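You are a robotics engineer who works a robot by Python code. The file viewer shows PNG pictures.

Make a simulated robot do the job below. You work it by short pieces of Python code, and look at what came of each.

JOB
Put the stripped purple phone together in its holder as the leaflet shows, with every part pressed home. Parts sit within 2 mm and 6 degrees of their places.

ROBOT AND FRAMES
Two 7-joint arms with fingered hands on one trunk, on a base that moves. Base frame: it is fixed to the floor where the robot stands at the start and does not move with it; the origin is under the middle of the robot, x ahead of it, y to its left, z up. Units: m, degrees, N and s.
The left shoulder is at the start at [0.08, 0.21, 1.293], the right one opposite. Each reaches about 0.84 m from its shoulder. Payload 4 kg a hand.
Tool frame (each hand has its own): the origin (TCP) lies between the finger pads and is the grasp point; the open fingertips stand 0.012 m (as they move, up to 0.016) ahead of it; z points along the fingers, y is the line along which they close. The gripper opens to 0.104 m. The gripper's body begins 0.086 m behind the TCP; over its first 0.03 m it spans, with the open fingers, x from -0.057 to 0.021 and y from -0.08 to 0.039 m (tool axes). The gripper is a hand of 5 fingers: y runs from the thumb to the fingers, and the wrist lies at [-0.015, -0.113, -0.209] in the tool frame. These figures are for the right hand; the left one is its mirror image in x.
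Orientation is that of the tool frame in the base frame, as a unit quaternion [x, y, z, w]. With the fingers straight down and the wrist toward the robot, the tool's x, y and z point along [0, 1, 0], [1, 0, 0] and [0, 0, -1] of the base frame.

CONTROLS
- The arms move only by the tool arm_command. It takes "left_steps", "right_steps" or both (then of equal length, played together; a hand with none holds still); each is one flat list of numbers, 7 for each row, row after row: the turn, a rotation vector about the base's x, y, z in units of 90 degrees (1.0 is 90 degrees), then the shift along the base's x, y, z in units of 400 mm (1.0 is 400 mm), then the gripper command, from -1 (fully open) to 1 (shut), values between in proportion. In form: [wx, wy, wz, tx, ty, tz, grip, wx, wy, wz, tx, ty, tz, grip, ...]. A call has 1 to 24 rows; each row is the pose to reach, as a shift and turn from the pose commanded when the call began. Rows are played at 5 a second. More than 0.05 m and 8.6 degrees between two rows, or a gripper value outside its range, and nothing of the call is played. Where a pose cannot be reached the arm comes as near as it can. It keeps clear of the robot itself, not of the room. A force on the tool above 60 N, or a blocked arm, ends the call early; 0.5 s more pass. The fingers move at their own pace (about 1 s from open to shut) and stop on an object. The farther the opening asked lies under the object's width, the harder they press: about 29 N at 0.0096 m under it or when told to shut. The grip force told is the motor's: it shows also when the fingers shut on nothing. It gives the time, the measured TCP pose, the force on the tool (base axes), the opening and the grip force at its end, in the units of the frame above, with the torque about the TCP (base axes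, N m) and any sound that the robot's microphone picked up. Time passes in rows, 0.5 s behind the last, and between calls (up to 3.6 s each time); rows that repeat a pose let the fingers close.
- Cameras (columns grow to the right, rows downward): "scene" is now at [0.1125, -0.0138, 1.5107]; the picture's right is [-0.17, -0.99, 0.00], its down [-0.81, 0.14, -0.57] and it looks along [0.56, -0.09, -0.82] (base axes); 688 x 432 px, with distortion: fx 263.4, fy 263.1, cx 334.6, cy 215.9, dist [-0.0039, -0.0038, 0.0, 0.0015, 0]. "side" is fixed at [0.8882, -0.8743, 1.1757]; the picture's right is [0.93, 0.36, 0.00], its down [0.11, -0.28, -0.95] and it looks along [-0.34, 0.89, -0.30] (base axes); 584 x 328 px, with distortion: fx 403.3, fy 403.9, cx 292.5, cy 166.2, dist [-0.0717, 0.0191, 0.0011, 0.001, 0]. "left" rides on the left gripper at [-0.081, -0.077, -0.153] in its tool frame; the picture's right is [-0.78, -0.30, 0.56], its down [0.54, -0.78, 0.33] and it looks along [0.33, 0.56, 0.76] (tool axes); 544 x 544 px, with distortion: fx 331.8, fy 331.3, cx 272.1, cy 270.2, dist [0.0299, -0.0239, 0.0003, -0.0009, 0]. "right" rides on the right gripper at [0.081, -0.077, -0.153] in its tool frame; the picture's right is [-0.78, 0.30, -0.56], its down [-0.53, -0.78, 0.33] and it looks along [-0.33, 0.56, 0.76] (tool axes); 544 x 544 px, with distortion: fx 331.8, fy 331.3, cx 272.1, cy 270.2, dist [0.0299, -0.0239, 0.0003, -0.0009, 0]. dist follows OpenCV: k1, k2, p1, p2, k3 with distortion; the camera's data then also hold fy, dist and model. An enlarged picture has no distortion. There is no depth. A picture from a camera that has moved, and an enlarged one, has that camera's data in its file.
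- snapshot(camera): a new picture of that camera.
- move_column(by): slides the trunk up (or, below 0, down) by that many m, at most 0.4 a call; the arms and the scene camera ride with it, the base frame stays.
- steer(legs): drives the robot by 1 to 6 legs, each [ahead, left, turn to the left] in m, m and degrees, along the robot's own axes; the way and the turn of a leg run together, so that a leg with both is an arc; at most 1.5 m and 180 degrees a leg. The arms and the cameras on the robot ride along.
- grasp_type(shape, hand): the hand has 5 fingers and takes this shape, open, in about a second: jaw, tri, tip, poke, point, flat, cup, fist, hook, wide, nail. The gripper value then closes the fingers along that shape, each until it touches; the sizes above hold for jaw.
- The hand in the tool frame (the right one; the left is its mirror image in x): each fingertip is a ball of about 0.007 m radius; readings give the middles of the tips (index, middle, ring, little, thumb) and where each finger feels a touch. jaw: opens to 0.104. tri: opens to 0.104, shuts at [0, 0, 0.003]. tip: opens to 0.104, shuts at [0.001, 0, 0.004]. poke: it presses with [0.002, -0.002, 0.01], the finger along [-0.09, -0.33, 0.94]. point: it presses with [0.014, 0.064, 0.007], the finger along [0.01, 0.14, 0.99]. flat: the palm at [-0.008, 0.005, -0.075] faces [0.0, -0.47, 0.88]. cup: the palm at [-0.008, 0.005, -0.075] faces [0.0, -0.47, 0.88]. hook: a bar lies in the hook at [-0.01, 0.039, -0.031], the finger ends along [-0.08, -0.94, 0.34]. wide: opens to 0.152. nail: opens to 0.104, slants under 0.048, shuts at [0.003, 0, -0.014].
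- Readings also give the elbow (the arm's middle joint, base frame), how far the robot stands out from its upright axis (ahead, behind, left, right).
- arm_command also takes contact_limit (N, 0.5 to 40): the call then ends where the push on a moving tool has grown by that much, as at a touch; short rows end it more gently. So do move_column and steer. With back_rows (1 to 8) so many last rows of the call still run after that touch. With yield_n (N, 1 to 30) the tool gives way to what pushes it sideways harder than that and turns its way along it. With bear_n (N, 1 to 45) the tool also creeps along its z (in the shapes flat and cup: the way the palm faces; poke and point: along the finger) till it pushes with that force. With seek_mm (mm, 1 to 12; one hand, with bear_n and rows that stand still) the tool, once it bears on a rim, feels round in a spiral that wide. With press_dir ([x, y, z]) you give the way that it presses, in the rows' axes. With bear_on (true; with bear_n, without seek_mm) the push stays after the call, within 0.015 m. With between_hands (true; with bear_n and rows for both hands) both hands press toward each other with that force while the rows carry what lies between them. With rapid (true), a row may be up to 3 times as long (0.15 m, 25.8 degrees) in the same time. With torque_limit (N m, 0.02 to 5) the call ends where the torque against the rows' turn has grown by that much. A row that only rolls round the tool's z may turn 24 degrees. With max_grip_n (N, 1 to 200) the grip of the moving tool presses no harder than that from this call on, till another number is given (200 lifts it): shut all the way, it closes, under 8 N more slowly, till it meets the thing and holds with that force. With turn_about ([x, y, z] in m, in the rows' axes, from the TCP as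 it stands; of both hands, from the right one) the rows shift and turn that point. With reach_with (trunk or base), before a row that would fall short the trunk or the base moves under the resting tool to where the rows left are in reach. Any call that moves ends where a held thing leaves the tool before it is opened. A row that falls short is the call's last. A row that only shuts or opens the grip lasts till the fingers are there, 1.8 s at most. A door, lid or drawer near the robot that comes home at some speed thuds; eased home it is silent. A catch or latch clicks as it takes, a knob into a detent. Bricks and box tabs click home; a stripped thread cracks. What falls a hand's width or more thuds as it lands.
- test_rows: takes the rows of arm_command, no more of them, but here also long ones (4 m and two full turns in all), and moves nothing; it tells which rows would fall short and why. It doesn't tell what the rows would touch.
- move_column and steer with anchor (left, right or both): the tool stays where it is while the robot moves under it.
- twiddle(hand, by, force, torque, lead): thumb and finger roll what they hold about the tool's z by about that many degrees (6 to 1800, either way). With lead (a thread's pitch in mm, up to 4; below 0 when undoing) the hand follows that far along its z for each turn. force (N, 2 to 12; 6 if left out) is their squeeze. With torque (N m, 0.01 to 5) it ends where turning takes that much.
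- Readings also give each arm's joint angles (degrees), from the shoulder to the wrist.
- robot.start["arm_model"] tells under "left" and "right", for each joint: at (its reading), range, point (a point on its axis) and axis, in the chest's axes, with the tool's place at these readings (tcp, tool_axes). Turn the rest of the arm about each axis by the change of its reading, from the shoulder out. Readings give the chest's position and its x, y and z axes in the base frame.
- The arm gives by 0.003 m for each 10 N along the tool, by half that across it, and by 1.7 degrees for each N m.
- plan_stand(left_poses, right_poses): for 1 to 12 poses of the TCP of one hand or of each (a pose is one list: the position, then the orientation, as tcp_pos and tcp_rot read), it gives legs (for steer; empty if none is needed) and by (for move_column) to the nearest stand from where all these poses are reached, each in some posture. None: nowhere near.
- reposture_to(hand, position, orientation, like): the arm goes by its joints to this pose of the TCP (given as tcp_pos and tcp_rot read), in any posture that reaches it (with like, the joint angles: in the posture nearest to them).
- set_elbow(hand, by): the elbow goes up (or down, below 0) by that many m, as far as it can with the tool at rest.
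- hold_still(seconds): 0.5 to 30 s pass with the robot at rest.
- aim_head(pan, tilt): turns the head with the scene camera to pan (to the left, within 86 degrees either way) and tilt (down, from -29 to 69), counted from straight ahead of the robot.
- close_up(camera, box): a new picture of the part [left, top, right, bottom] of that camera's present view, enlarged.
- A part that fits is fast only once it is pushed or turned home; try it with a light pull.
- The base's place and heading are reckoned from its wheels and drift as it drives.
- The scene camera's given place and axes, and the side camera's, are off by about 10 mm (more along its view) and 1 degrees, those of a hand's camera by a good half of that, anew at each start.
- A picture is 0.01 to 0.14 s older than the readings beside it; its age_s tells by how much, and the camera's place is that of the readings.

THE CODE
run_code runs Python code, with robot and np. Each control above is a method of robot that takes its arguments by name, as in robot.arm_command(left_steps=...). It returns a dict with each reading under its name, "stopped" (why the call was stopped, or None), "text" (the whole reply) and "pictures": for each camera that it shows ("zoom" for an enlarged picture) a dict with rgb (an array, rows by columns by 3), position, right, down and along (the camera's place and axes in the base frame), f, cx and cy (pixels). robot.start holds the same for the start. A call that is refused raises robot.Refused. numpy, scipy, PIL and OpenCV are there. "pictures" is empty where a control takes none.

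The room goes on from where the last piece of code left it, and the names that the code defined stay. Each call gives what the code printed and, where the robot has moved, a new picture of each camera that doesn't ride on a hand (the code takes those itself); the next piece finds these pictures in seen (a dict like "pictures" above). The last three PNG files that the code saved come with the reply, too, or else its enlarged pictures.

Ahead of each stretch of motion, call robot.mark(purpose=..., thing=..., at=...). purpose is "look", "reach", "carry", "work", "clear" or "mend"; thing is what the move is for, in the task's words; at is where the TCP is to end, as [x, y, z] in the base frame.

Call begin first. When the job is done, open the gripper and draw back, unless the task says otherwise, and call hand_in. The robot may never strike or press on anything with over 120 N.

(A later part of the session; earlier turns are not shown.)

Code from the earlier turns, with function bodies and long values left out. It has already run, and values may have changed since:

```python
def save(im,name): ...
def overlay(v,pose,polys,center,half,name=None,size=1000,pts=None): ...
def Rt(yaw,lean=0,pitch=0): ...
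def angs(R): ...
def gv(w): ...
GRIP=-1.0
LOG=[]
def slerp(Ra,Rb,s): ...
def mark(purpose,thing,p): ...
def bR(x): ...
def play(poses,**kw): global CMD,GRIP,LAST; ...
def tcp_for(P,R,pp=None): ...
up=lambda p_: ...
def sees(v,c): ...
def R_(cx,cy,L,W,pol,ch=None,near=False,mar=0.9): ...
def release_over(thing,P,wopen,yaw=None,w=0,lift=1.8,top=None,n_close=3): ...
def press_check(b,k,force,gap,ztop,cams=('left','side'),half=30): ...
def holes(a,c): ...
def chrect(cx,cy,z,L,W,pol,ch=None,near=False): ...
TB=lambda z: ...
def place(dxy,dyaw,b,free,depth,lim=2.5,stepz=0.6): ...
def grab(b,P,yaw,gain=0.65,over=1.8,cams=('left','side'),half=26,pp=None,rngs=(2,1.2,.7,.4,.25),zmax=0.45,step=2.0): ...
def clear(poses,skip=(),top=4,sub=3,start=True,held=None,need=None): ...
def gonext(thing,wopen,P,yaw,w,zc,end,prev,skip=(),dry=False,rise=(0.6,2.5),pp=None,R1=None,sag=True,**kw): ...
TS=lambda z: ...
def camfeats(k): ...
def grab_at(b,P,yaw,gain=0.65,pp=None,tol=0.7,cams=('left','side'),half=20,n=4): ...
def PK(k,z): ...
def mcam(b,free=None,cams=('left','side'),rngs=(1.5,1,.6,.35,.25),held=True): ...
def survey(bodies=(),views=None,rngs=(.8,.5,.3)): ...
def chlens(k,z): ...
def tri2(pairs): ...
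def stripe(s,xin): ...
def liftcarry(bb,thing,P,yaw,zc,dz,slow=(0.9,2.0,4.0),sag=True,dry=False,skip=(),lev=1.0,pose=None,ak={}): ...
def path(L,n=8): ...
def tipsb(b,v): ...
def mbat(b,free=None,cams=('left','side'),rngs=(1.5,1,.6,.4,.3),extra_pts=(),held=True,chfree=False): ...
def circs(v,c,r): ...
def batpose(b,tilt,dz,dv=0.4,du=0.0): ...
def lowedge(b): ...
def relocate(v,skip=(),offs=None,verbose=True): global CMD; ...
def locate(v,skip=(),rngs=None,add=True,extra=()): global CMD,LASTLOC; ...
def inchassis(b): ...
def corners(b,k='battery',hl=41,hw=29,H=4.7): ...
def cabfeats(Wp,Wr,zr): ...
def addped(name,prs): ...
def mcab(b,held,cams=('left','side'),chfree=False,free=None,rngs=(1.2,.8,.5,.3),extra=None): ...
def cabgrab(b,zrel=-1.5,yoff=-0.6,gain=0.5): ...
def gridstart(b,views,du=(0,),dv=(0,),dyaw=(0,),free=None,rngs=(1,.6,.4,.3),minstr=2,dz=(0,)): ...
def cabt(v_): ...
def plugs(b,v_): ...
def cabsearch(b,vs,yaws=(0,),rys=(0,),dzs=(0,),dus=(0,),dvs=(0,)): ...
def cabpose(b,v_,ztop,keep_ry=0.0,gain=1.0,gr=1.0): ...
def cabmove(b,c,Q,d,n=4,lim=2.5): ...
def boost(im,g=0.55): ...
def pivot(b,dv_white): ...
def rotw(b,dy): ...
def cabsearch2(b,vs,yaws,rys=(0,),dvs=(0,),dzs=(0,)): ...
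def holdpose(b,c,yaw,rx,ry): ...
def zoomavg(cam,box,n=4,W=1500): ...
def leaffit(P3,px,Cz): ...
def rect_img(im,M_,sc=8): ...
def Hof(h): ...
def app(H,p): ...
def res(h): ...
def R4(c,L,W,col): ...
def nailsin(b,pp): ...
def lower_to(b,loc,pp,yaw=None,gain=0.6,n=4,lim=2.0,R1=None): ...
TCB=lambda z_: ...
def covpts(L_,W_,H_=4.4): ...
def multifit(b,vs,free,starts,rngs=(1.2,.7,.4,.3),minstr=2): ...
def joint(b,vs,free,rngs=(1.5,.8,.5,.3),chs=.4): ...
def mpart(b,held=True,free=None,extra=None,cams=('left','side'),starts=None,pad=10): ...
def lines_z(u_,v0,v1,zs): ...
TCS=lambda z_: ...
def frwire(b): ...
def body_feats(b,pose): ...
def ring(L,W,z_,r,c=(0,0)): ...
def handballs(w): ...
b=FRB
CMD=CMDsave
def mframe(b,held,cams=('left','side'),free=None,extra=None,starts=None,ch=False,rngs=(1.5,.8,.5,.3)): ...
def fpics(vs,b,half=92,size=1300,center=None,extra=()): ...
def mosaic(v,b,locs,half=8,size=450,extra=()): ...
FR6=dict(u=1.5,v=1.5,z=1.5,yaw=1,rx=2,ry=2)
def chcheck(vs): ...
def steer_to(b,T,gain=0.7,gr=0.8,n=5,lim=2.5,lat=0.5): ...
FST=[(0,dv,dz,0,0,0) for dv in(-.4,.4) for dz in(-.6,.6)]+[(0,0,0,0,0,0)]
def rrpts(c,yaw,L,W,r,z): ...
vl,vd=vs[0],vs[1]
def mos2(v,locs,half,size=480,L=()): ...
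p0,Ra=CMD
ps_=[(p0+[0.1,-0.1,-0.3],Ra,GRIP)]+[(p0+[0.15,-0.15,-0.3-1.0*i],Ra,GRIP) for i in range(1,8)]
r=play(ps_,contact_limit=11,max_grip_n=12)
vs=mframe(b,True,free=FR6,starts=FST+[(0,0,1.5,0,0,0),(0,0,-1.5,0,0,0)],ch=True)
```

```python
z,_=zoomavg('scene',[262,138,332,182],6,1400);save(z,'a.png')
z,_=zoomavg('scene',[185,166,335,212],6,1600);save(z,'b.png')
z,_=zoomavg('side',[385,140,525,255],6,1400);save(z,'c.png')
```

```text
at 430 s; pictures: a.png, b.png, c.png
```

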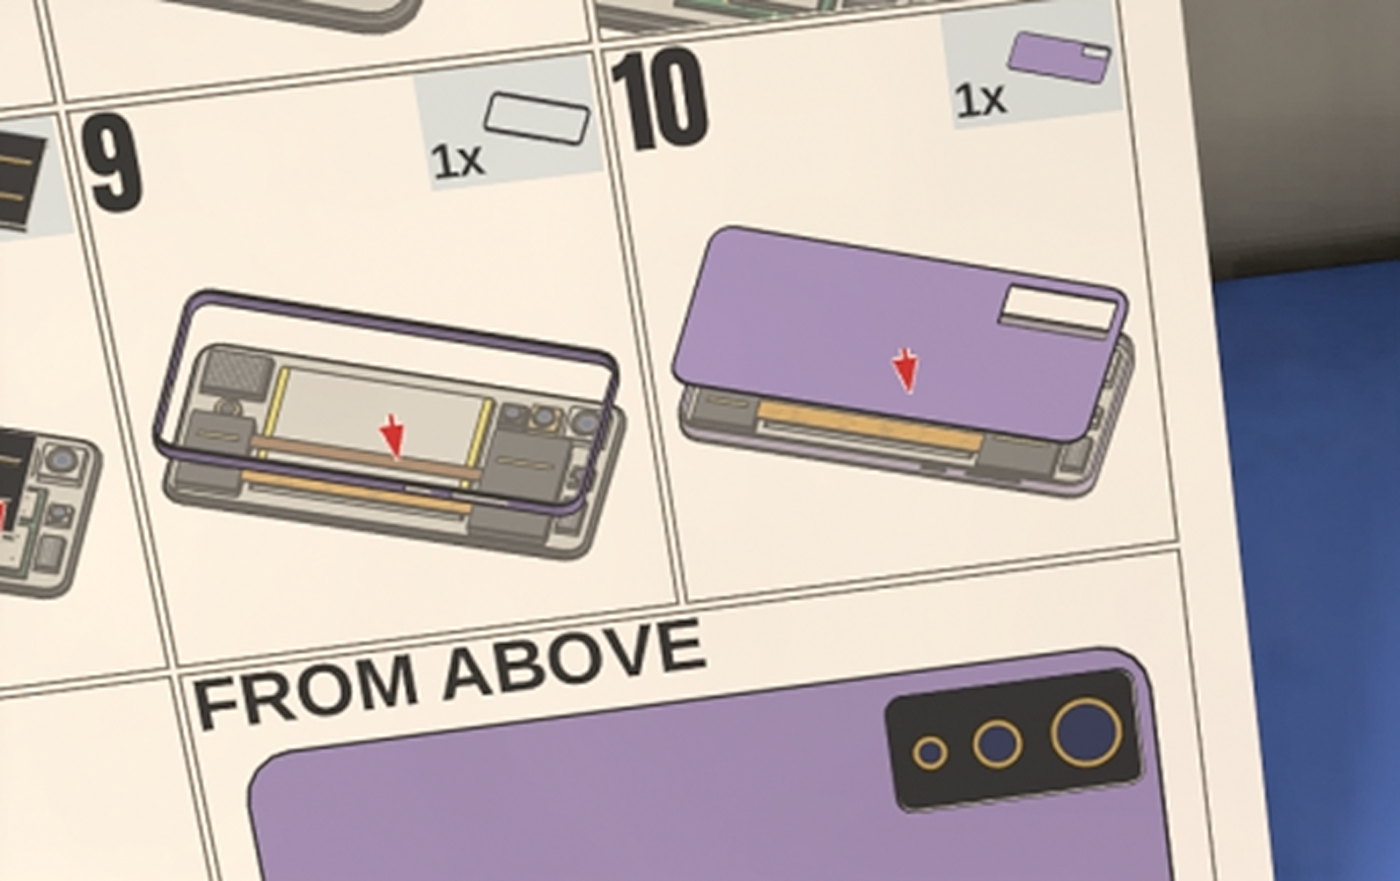

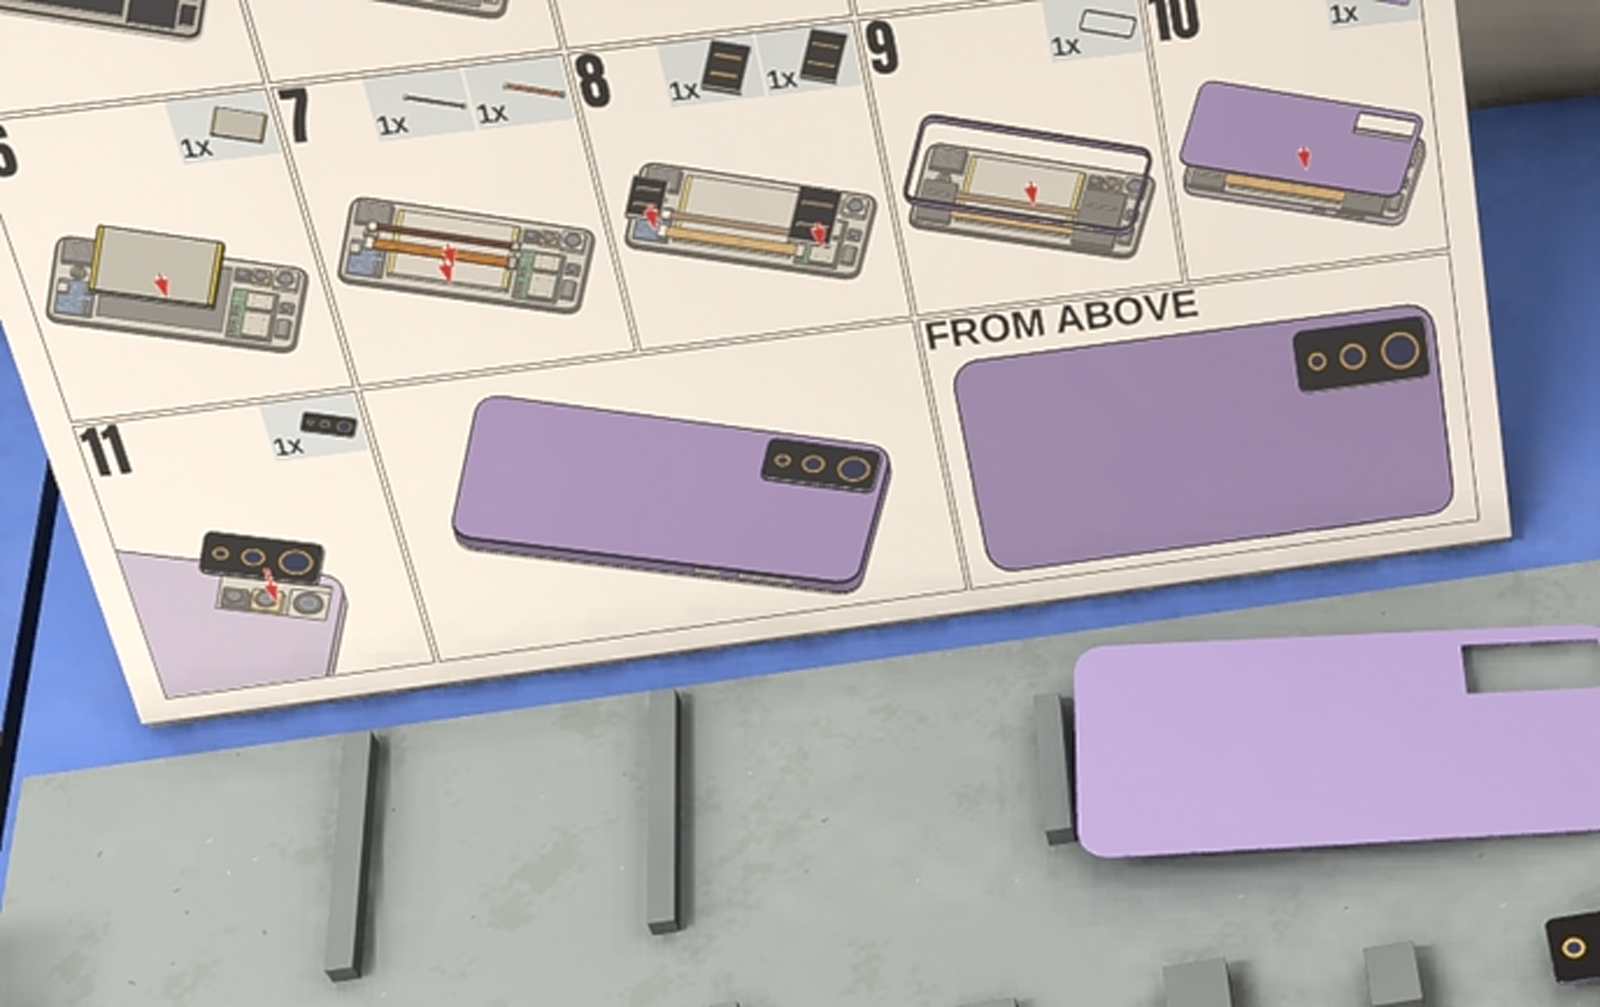

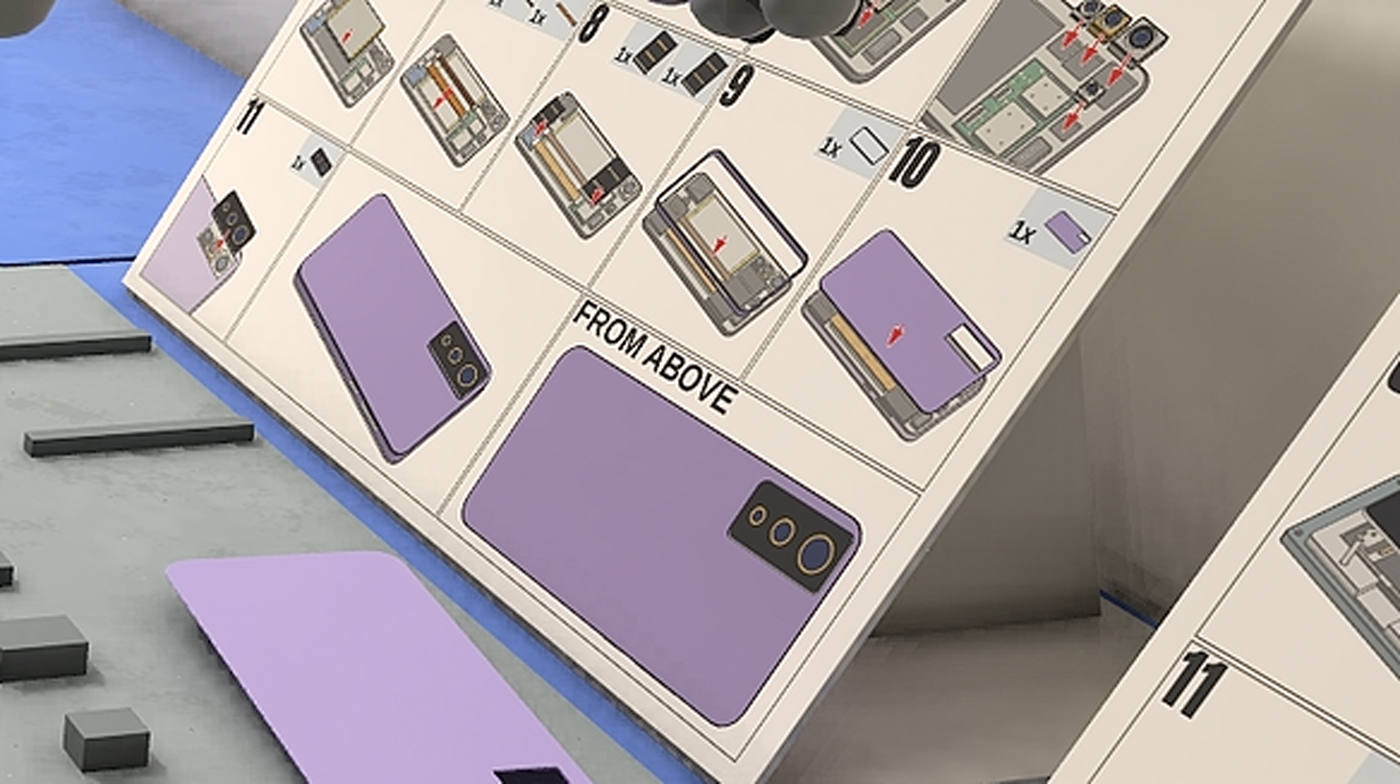

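```python
for ps,r_,kw in LOG:
    w=r_['left_opening']*1000 if 'left_opening' in r_ else None
    if w is None: print(list(r_.keys()));break
    if w>44: print(round(r_.get('time',0),1),round(w,1),round((1-ps[2])*52,1),np.round(np.array(r_['left_fingertips'])[[0,1,4]]*1000,1).tolist())
```

```text
['stopped', 'text', 'time', 'left_tcp_pos', 'left_tcp_rot', 'left_wrist_force', 'left_moment', 'left_gripper_width', 'left_gripper_force', 'left_shape', 'left_fingertips', 'left_joint angles', 'left_elbow', 'right_tcp_pos', 'right_tcp_rot', 'right_wrist_force', 'right_moment', 'right_gripper_width', 'right_gripper_force', 'right_shape', 'right_fingertips', 'right_joint angles', 'right_elbow', "left joints allow a turn about the tool's z of", 'trunk travel left (down, up)', 'robot x, y, heading', 'stands out', 'chest position', 'chest axes', 'head pan, tilt']
at 430 s; pictures: none, as the robot has not moved
```

```python
for ps,r_,kw in LOG:
    w=r_['left_gripper_width']*1000
    if w>44: print(round(r_['time'],1),r_['left_shape'],'w',round(w,1),'ask',round((1-ps[2])*52,1),'gf',r_['left_gripper_force'],np.round(np.array(r_['left_fingertips'])[[0,1,4]]*1000,1).tolist())
```

```text
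157.8 nail w 44.4 ask 44.5 gf 0.0 [[-0.9, 29.2, -13.8], [8.5, -3.9, -46.8], [-1.3, -30.1, -14.7]]
159.6 nail w 44.4 ask 44.5 gf 0.2 [[-0.9, 29.2, -13.8], [8.5, -3.9, -46.8], [-1.3, -30.1, -14.7]]
264.3 nail w 88.6 ask 100.0 gf 0.0 [[0.3, 53.8, 3.0], [7.9, -3.9, -47.8], [1.2, -53.2, 2.2]]
267.1 tri w 94.8 ask 93.0 gf 0.0 [[-8.2, 47.1, 6.1], [10.0, 53.9, 3.3], [-0.4, -53.3, 3.0]]
269.6 tri w 82.7 ask 0.0 gf 8.4 [[-7.2, 48.8, 6.1], [8.3, 45.9, 4.2], [-1.0, -46.3, 3.5]]
270.9 tri w 71.5 ask 0.0 gf 8.3 [[-8.1, 49.8, 5.0], [9.9, 40.3, 4.3], [-0.6, -36.0, 4.0]]
276.9 tri w 97.2 ask 104.0 gf 0.0 [[-7.3, 54.3, 4.0], [8.8, 58.6, 4.0], [-0.7, -60.3, 0.9]]
292.4 tri w 89.2 ask 0.0 gf 0.2 [[-9.4, 55.2, 4.1], [8.8, 47.8, 3.4], [0.1, -50.8, 2.3]]
294.7 tri w 80.8 ask 0.0 gf 7.2 [[-8.9, 46.8, 5.4], [8.1, 44.0, 3.4], [-0.4, -43.4, 3.5]]
297.3 tri w 103.1 ask 104.0 gf 0.0 [[-8.3, 58.3, 3.3], [9.1, 58.5, 3.9], [-1.3, -58.7, 2.5]]
299.5 nail w 93.6 ask 100.0 gf 0.2 [[-0.8, 54.9, 3.5], [9.0, -4.0, -47.2], [-1.2, -57.5, 2.5]]
301.9 nail w 82.1 ask 0.0 gf 10.0 [[0.0, 48.4, 4.0], [9.1, -4.0, -56.1], [0.0, -44.3, 2.3]]
303.1 nail w 81.7 ask 0.0 gf 10.0 [[-0.8, 47.5, 5.3], [8.8, -2.4, -58.4], [0.0, -44.3, 2.3]]
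307.4 nail w 81.7 ask 0.0 gf 9.8 [[-0.8, 47.5, 5.3], [8.8, -2.4, -58.4], [0.0, -44.3, 2.3]]
308.7 nail w 81.6 ask 0.0 gf 3.5 [[0.2, 48.6, 5.3], [9.2, -2.3, -55.5], [0.1, -45.2, 2.8]]
309.6 nail w 81.6 ask 0.0 gf 3.7 [[0.2, 48.6, 5.3], [9.2, -3.2, -54.7], [0.1, -45.2, 2.8]]
310.7 nail w 81.6 ask 0.0 gf 3.6 [[0.2, 48.6, 5.3], [9.2, -3.2, -54.7], [-1.5, -44.7, 3.0]]
311.8 nail w 88.7 ask 88.0 gf 0.0 [[0.1, 50.2, 4.9], [8.3, -2.4, -48.8], [-0.1, -52.9, 2.9]]
316.1 nail w 68.9 ask 68.0 gf 0.0 [[0.0, 40.5, 0.8], [9.5, -3.3, -47.2], [-1.6, -42.1, 2.0]]
318.2 nail w 68.2 ask 68.0 gf 0.1 [[0.0, 40.5, 0.8], [9.5, -3.3, -47.2], [-2.8, -41.7, 0.4]]
319.5 nail w 67.2 ask 68.0 gf 0.1 [[0.0, 40.5, 0.8], [9.5, -3.3, -47.2], [-1.4, -41.4, 0.4]]
379.8 nail w 48.3 ask 47.5 gf 0.1 [[-0.9, 31.1, -13.8], [9.0, -4.6, -48.1], [-1.5, -31.9, -14.5]]
380.9 nail w 48.3 ask 47.5 gf 0.1 [[-0.9, 31.1, -13.8], [9.0, -4.6, -48.1], [-1.5, -31.9, -14.5]]
411.7 nail w 82.4 ask 84.0 gf 0.1 [[-0.4, 48.7, 3.6], [8.5, -3.5, -46.1], [0.6, -50.0, 2.7]]
413.4 nail w 82.4 ask 84.0 gf 0.1 [[-0.4, 48.7, 3.6], [8.5, -3.5, -46.1], [0.6, -50.0, 2.7]]
415.4 nail w 74.6 ask 0.0 gf 5.3 [[0.2, 40.1, 0.3], [8.7, -3.8, -55.5], [-0.3, -46.8, 3.0]]
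416.8 nail w 74.6 ask 0.0 gf 5.1 [[0.2, 40.1, 0.3], [9.2, -3.3, -56.6], [-0.3, -46.8, 3.0]]
419.8 nail w 74.6 ask 0.0 gf 5.5 [[0.2, 40.1, 0.3], [9.2, -3.3, -56.6], [-0.3, -46.8, 3.0]]
421.0 nail w 74.6 ask 0.0 gf 4.9 [[0.2, 40.1, 0.3], [9.2, -3.3, -56.6], [-0.3, -46.8, 3.0]]
422.1 nail w 74.6 ask 0.0 gf 5.4 [[0.2, 40.1, 0.3], [9.2, -3.3, -56.6], [-0.3, -46.8, 3.0]]
423.9 nail w 74.5 ask 0.0 gf 4.8 [[-0.3, 41.0, 0.8], [9.2, -3.3, -56.6], [-0.3, -46.8, 3.0]]
425.9 nail w 74.5 ask 0.0 gf 4.5 [[0.4, 39.6, 1.4], [9.2, -3.3, -56.6], [-0.3, -46.8, 3.0]]
427.6 nail w 74.5 ask 0.0 gf 5.1 [[0.4, 39.6, 1.4], [9.2, -3.3, -56.6], [-0.3, -46.8, 3.0]]
429.8 nail w 69.3 ask 0.0 gf 12.0 [[-0.5, 39.0, 0.0], [7.9, -2.2, -57.8], [-0.3, -46.8, 3.0]]
at 430 s; pictures: none, as the robot has not moved
```

```python
p0,Ra=CMD
PPB=np.array([-0.7,-0.6,8.3])
R1=Rt(0,0,-1.0)
print(np.round(angs(R1),2),np.round(angs(Ra),2))
pt=tcp_for(np.array([0.0,0.3,28.8+2.0]),R1,PPB);print(pt)
mark('work','purple frame',pt-[0,0,3.5])
g1=gv(82);g2=gv(66.5)
ps_=[(p0+[0,0,1.1],Ra,g1),(p0+[0,-0.8,3.0],Ra,g1),(p0+[0,-1.6,6.5],slerp(Ra,R1,.4),g1),(np.r_[pt[:2],pt[2]+0.6],slerp(Ra,R1,.8),gv(78)),(pt+[0,0,0.6],R1,g2),(pt,R1,g2)]
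r=play(ps_,max_grip_n=200)
b.pop('hold',None)
vs=mframe(b,False,free=FR6,starts=FST,ch=True);fpics(vs,b)
```

```text
[ 0.  0. -1.] [ 0.53  0.83 -2.19]
[-0.7     1.0448 39.0883]
t=431.4 stop: None | tcp [-2.15  2.39 41.75] ang [ 0.18 -0.22 -1.29] F [-0.3  7.7  1.8] w 70.9 gf 13.3 idx [ 1.1 37.1  2.9] th [ -0.9 -29.3   3.4]
   > left_touch: [[0.0, 0.0336, 0.0037], -, -, -, -]
   > left joints allow a turn about the tool's z of: [120.0, -80.0]
    err [-1.45  1.34  2.66] [-0.29 -0.22  0.18]
   true tcp [-1.59  2.99 41.44] [ 0.16 -0.19 -1.25] read-true [-0.55 -0.6   0.31] chassis [-0.08  0.18 21.85  0.44] score 982
frame    [ -0.35  -1.87  30.95   1.52   7.69  -0.86 165.    77.     6.7 ] sd [0.02 0.02 0.03 0.02 0.05 0.02] v231_left:103/0.50 v231_side:204/0.45
   score 143
   tips in part: idx [-1.3 42.5  1.1] mid [-9.2  9.9 60.2] th [ -0.7 -23.2  11. ]
   in chassis [-0.28 -2.05 30.95] yaw 1.08 rx 7.69 ry -0.86
at 431 s; pictures: scene, side, a.png, b.png
```

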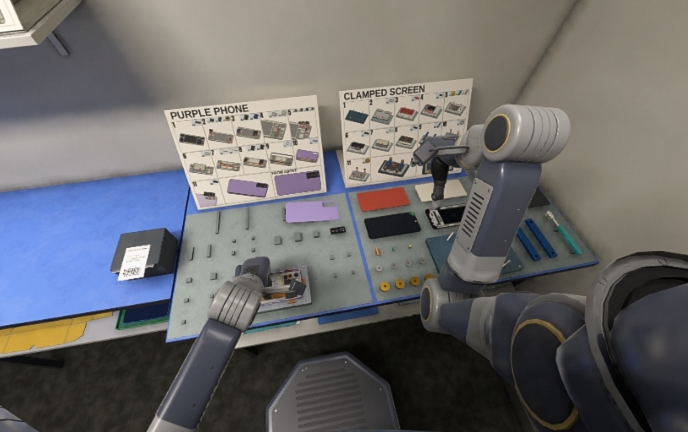

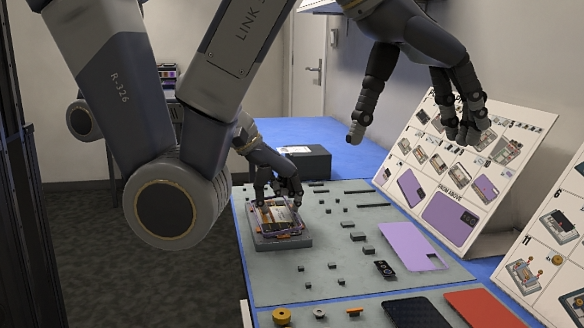

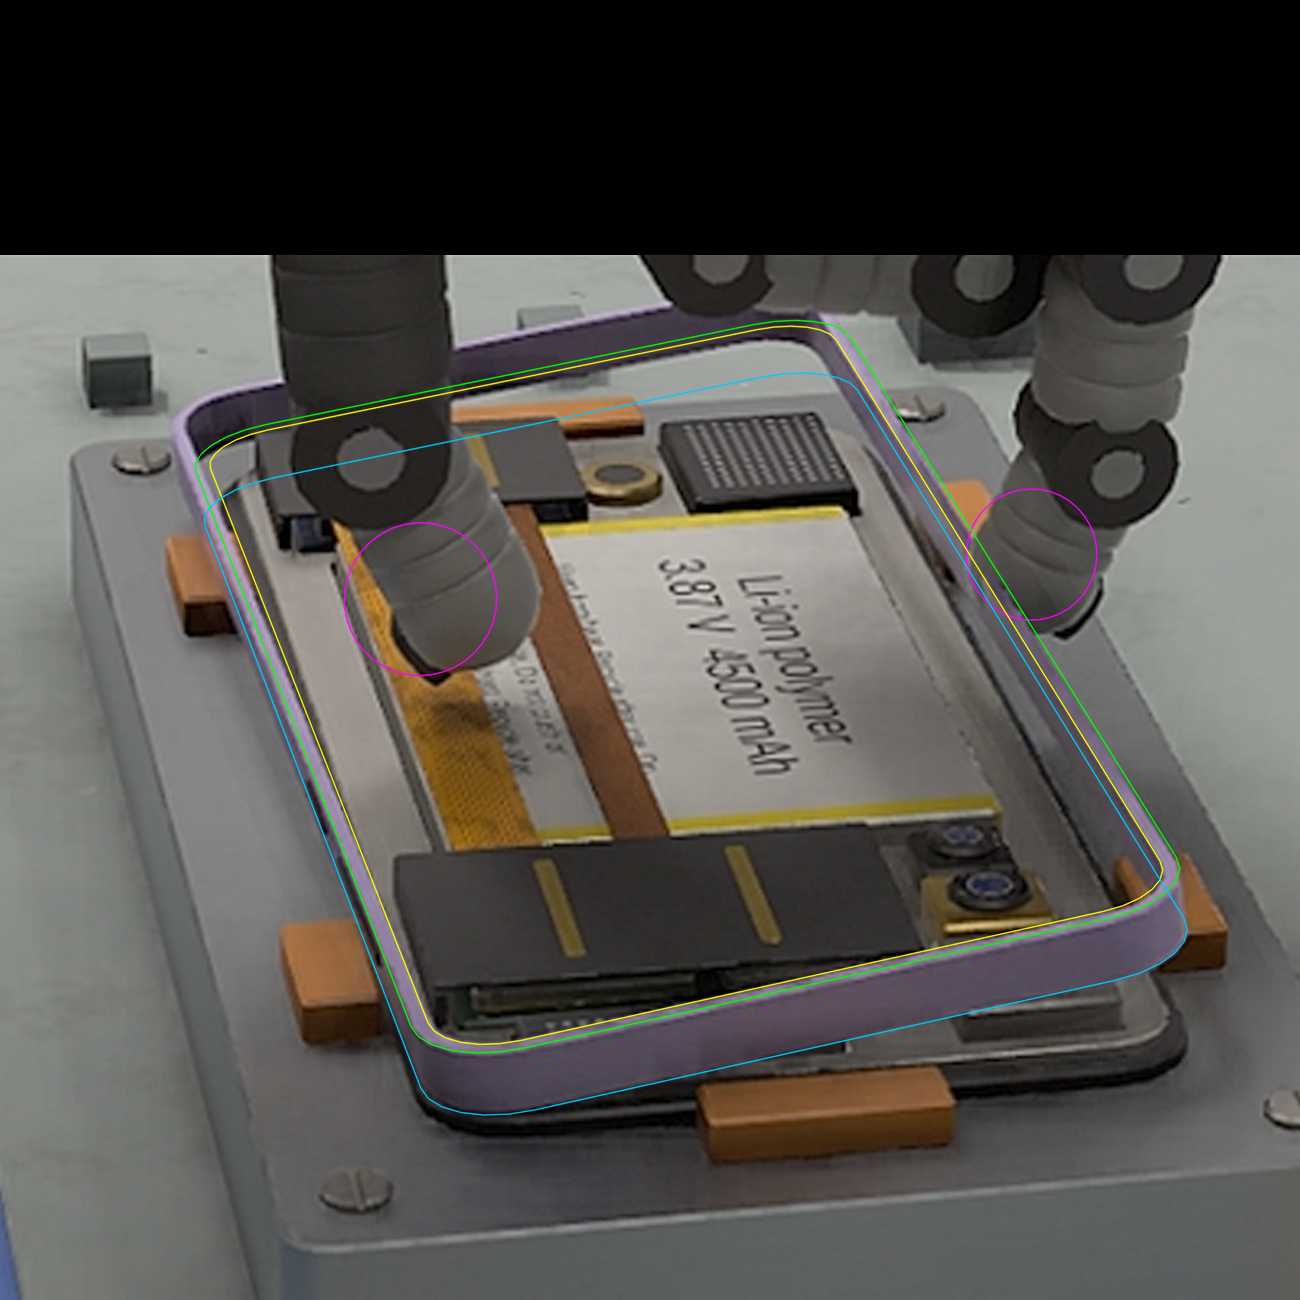

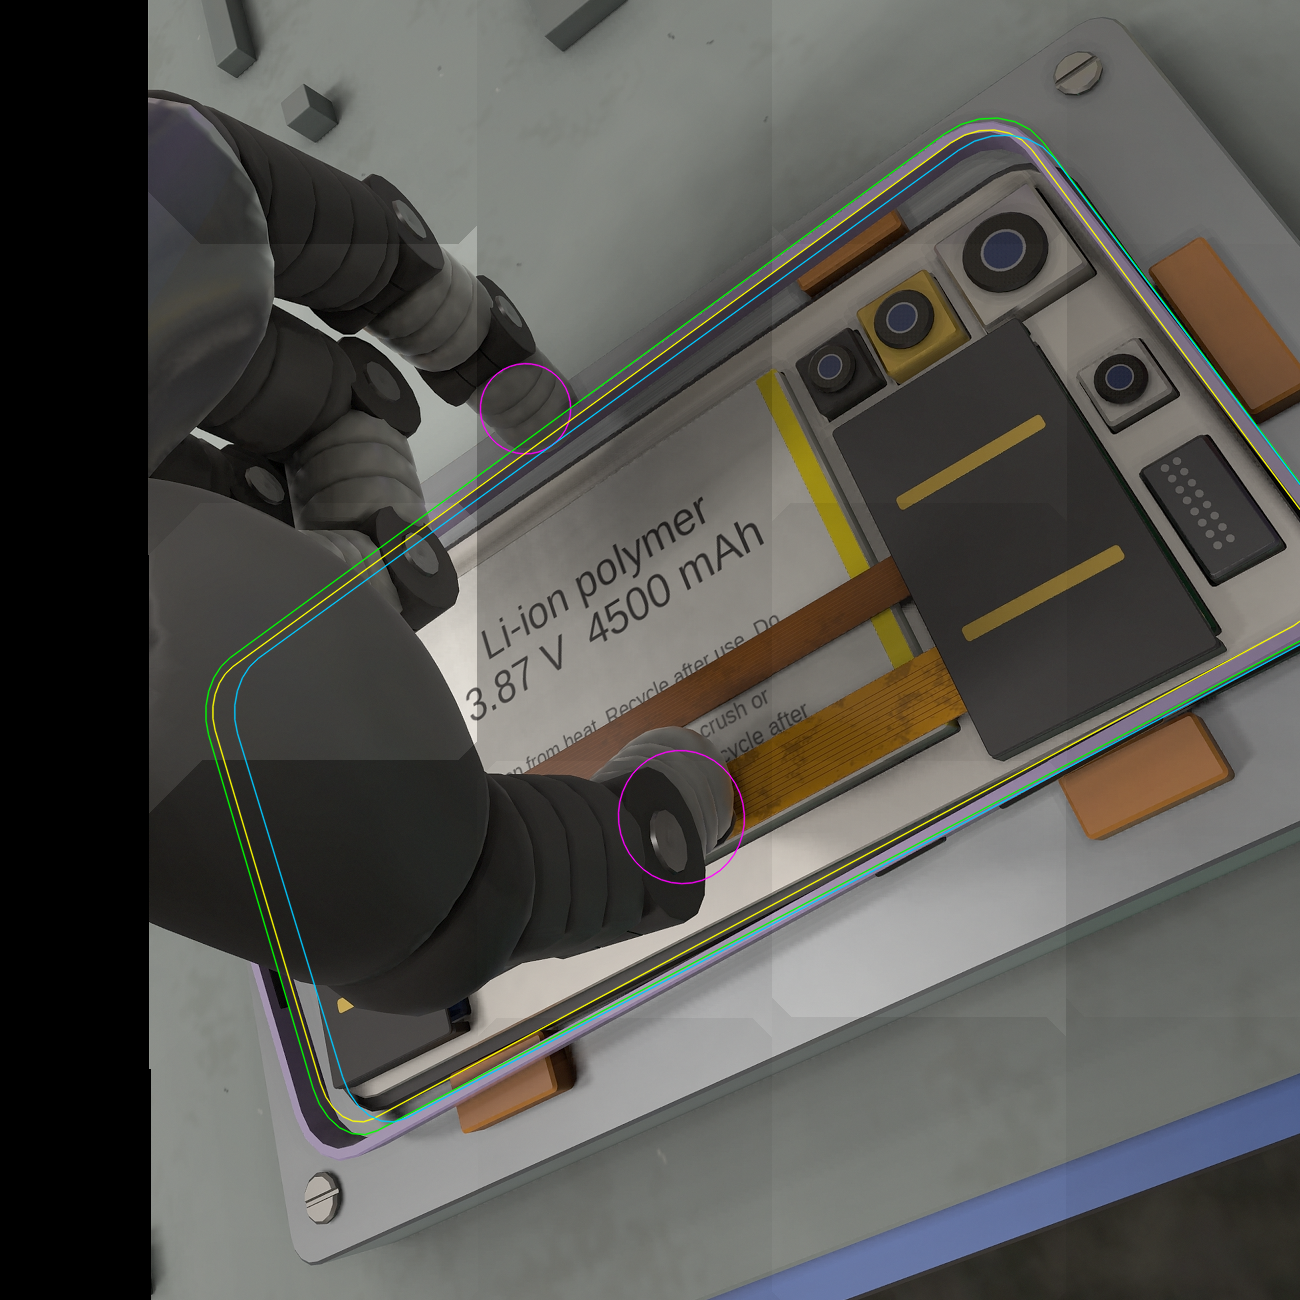

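```python
x0=list(b['x'])
st=[(du,dv,dz,dy,drx,dry) for du in(0,-1.5) for dv in(-1,-2) for dz in(2.5,3.5) for dy in(1.5,2.5) for drx in(0,) for dry in(2.0,3.0)]
multifit(b,vs,dict(u=3,v=3,z=3,yaw=3,rx=3,ry=3),st,rngs=(2,1.2,.7,.4,.3))
tipsb(b,vs[0]);fpics(vs,b)
x=np.array(b['x'])
for a in(-82.5,-73,-50,0,50,73,82.5):
    for c in((-38.5,38.5) if abs(a)<80 else (-29,29)):
        print(a,c,'top',np.round(x[:3]+bR(x)@[a,c,0],1),'bot',np.round(x[:3]+bR(x)@[a,c,-6.8],1))
print(np.round(vs[0]['tips'],1))
```

```text
frame    [ -0.46  -3.21  33.42   2.41   7.05   0.96 165.    77.     6.7 ] sd [0.01 0.01 0.02 0.01 0.03 0.02] v231_left:177/0.36 v231_side:276/0.15
   score 336
   tips in part: idx [-0.5 43.5 -1. ] mid [-10.8  10.4  57.4] th [ -1.3 -22.3   8. ]
-82.5 -29 top [-81.7 -35.6  31.2] bot [-81.8 -34.8  24.5]
-82.5 29 top [-84.1  21.9  38.4] bot [-84.2  22.7  31.6]
-73 -38.5 top [-71.8 -44.6  29.9] bot [-71.9 -43.8  23.2]
-73 38.5 top [-75.   31.7  39.4] bot [-75.1  32.6  32.6]
-50 -38.5 top [-48.8 -43.6  29.5] bot [-48.9 -42.8  22.8]
-50 38.5 top [-52.   32.8  39. ] bot [-52.2  33.6  32.2]
0 -38.5 top [  1.2 -41.4  28.7] bot [  1.  -40.6  21.9]
0 38.5 top [-2.1 35.  38.1] bot [-2.2 35.8 31.4]
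50 -38.5 top [ 51.1 -39.2  27.9] bot [ 50.9 -38.3  21.1]
50 38.5 top [47.9 37.2 37.3] bot [47.7 38.  30.6]
73 -38.5 top [ 74.1 -38.2  27.5] bot [ 73.9 -37.3  20.7]
73 38.5 top [70.9 38.2 36.9] bot [70.7 39.  30.2]
82.5 -29 top [ 83.2 -28.3  28.5] bot [ 83.  -27.5  21.7]
82.5 29 top [80.7 29.2 35.6] bot [80.6 30.  28.9]
[[ -2.8  40.   37.7]
 [-10.5  -0.3  91.8]
 [-27.5  -3.6  99.6]
 [-37.8  -3.5 104.6]
 [ -0.6 -26.4  38.7]]
at 431 s; pictures: a.png, b.png
```

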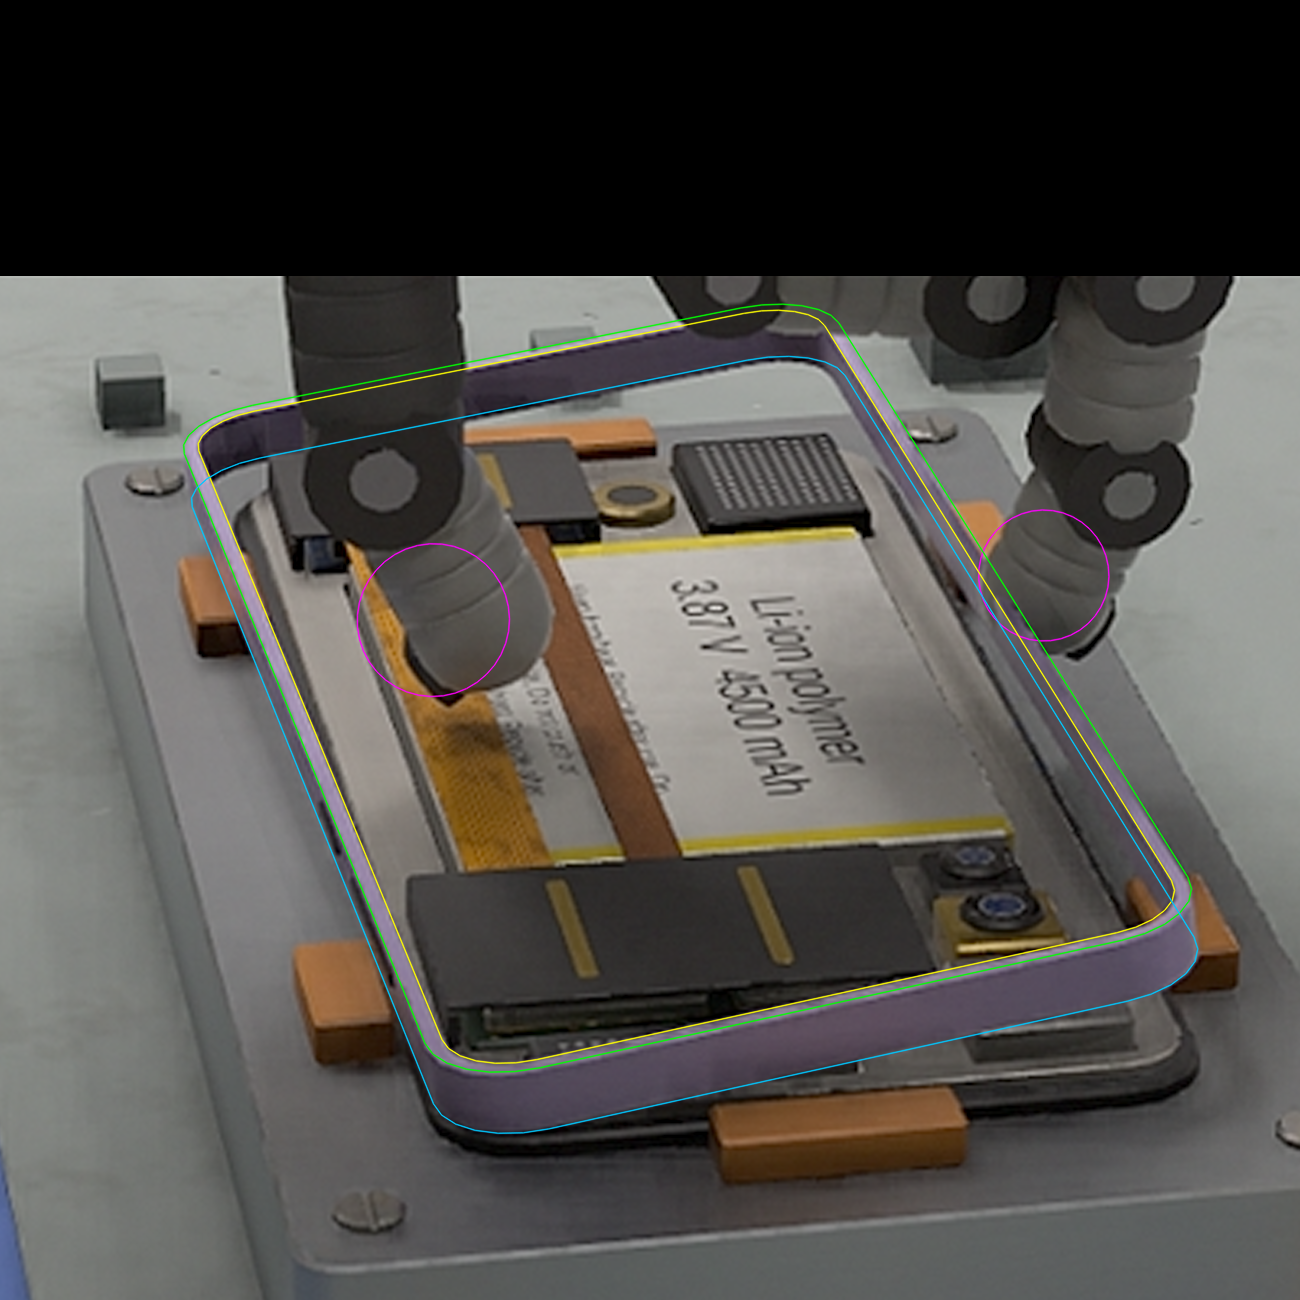

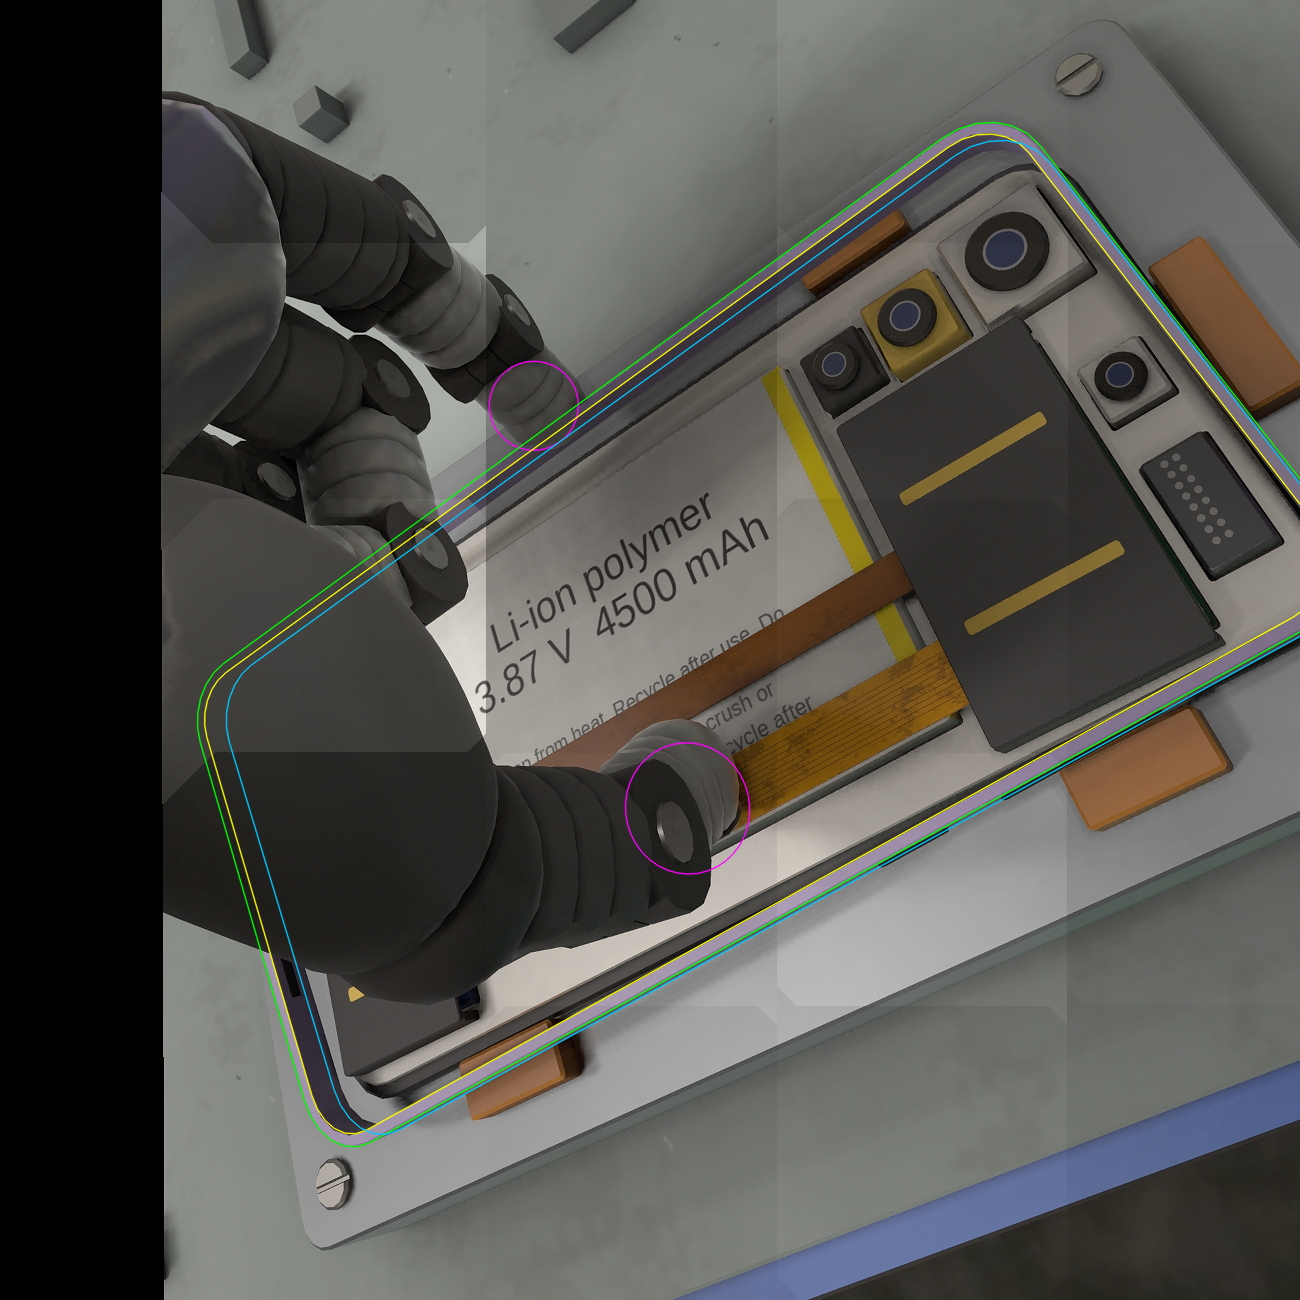

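```python
p0,Ra=CMD
mark('mend','purple frame',p0+[0,0,1.5])
ps_=[(p0+[0,0.6,1.0],Ra,gv(72)),(p0+[0,0.6,2.0],Ra,gv(78)),(p0+[0,0,2.0],Ra,gv(90)),(p0+[0,0,2.0],Ra,gv(90))]
r=play(ps_,max_grip_n=5)
b['x'][2]=30.5;b['x'][4]=3;b['x'][1]=-2.5
st=[(0,dv,dz,dy,drx,dry) for dv in(-0.7,0.7) for dz in(-1,1) for dy in(-0.7,0) for drx in(-1.5,1) for dry in(-1,1)]
vs=mframe(b,False,free=dict(u=3,v=3,z=3,yaw=3,rx=3,ry=3),starts=st,ch=True);fpics(vs,b)
```

```text
t=432.8 stop: None | tcp [-1.04 -1.   40.95] ang [ 0.03 -0.13 -1.6 ] F [-0.8  0.6 -0.1] w 91.4 gf 0.2 idx [-0.9 47.9  4.6] th [ -0.2 -52.7   3.3]
   > left joints allow a turn about the tool's z of: [120.0, -80.0]
    err [ 0.55 -3.98 -2.49] [-0.34  0.06 -0.13]
   true tcp [-1.09 -0.12 41.66] [ 0.05 -0.07 -1.62] read-true [ 0.05 -0.87 -0.71] chassis [-0.01  0.07 21.85  0.41] score 1040
frame    [  0.04  -0.23  29.47  -1.    -0.03  -0.04 165.    77.     6.7 ] sd [0.01 0.01 0.03 0.01 0.03 0.02] v232_left:139/0.46 v232_side:271/0.14
   score 295
   tips in part: idx [-1.1 47.8  6.3] mid [-9.2 -2.9 59.5] th [  0.  -52.7  10.4]
   in chassis [ 0.05 -0.3  29.47] yaw -1.41 rx -0.03 ry -0.04
at 433 s; pictures: scene, side, a.png, b.png
```

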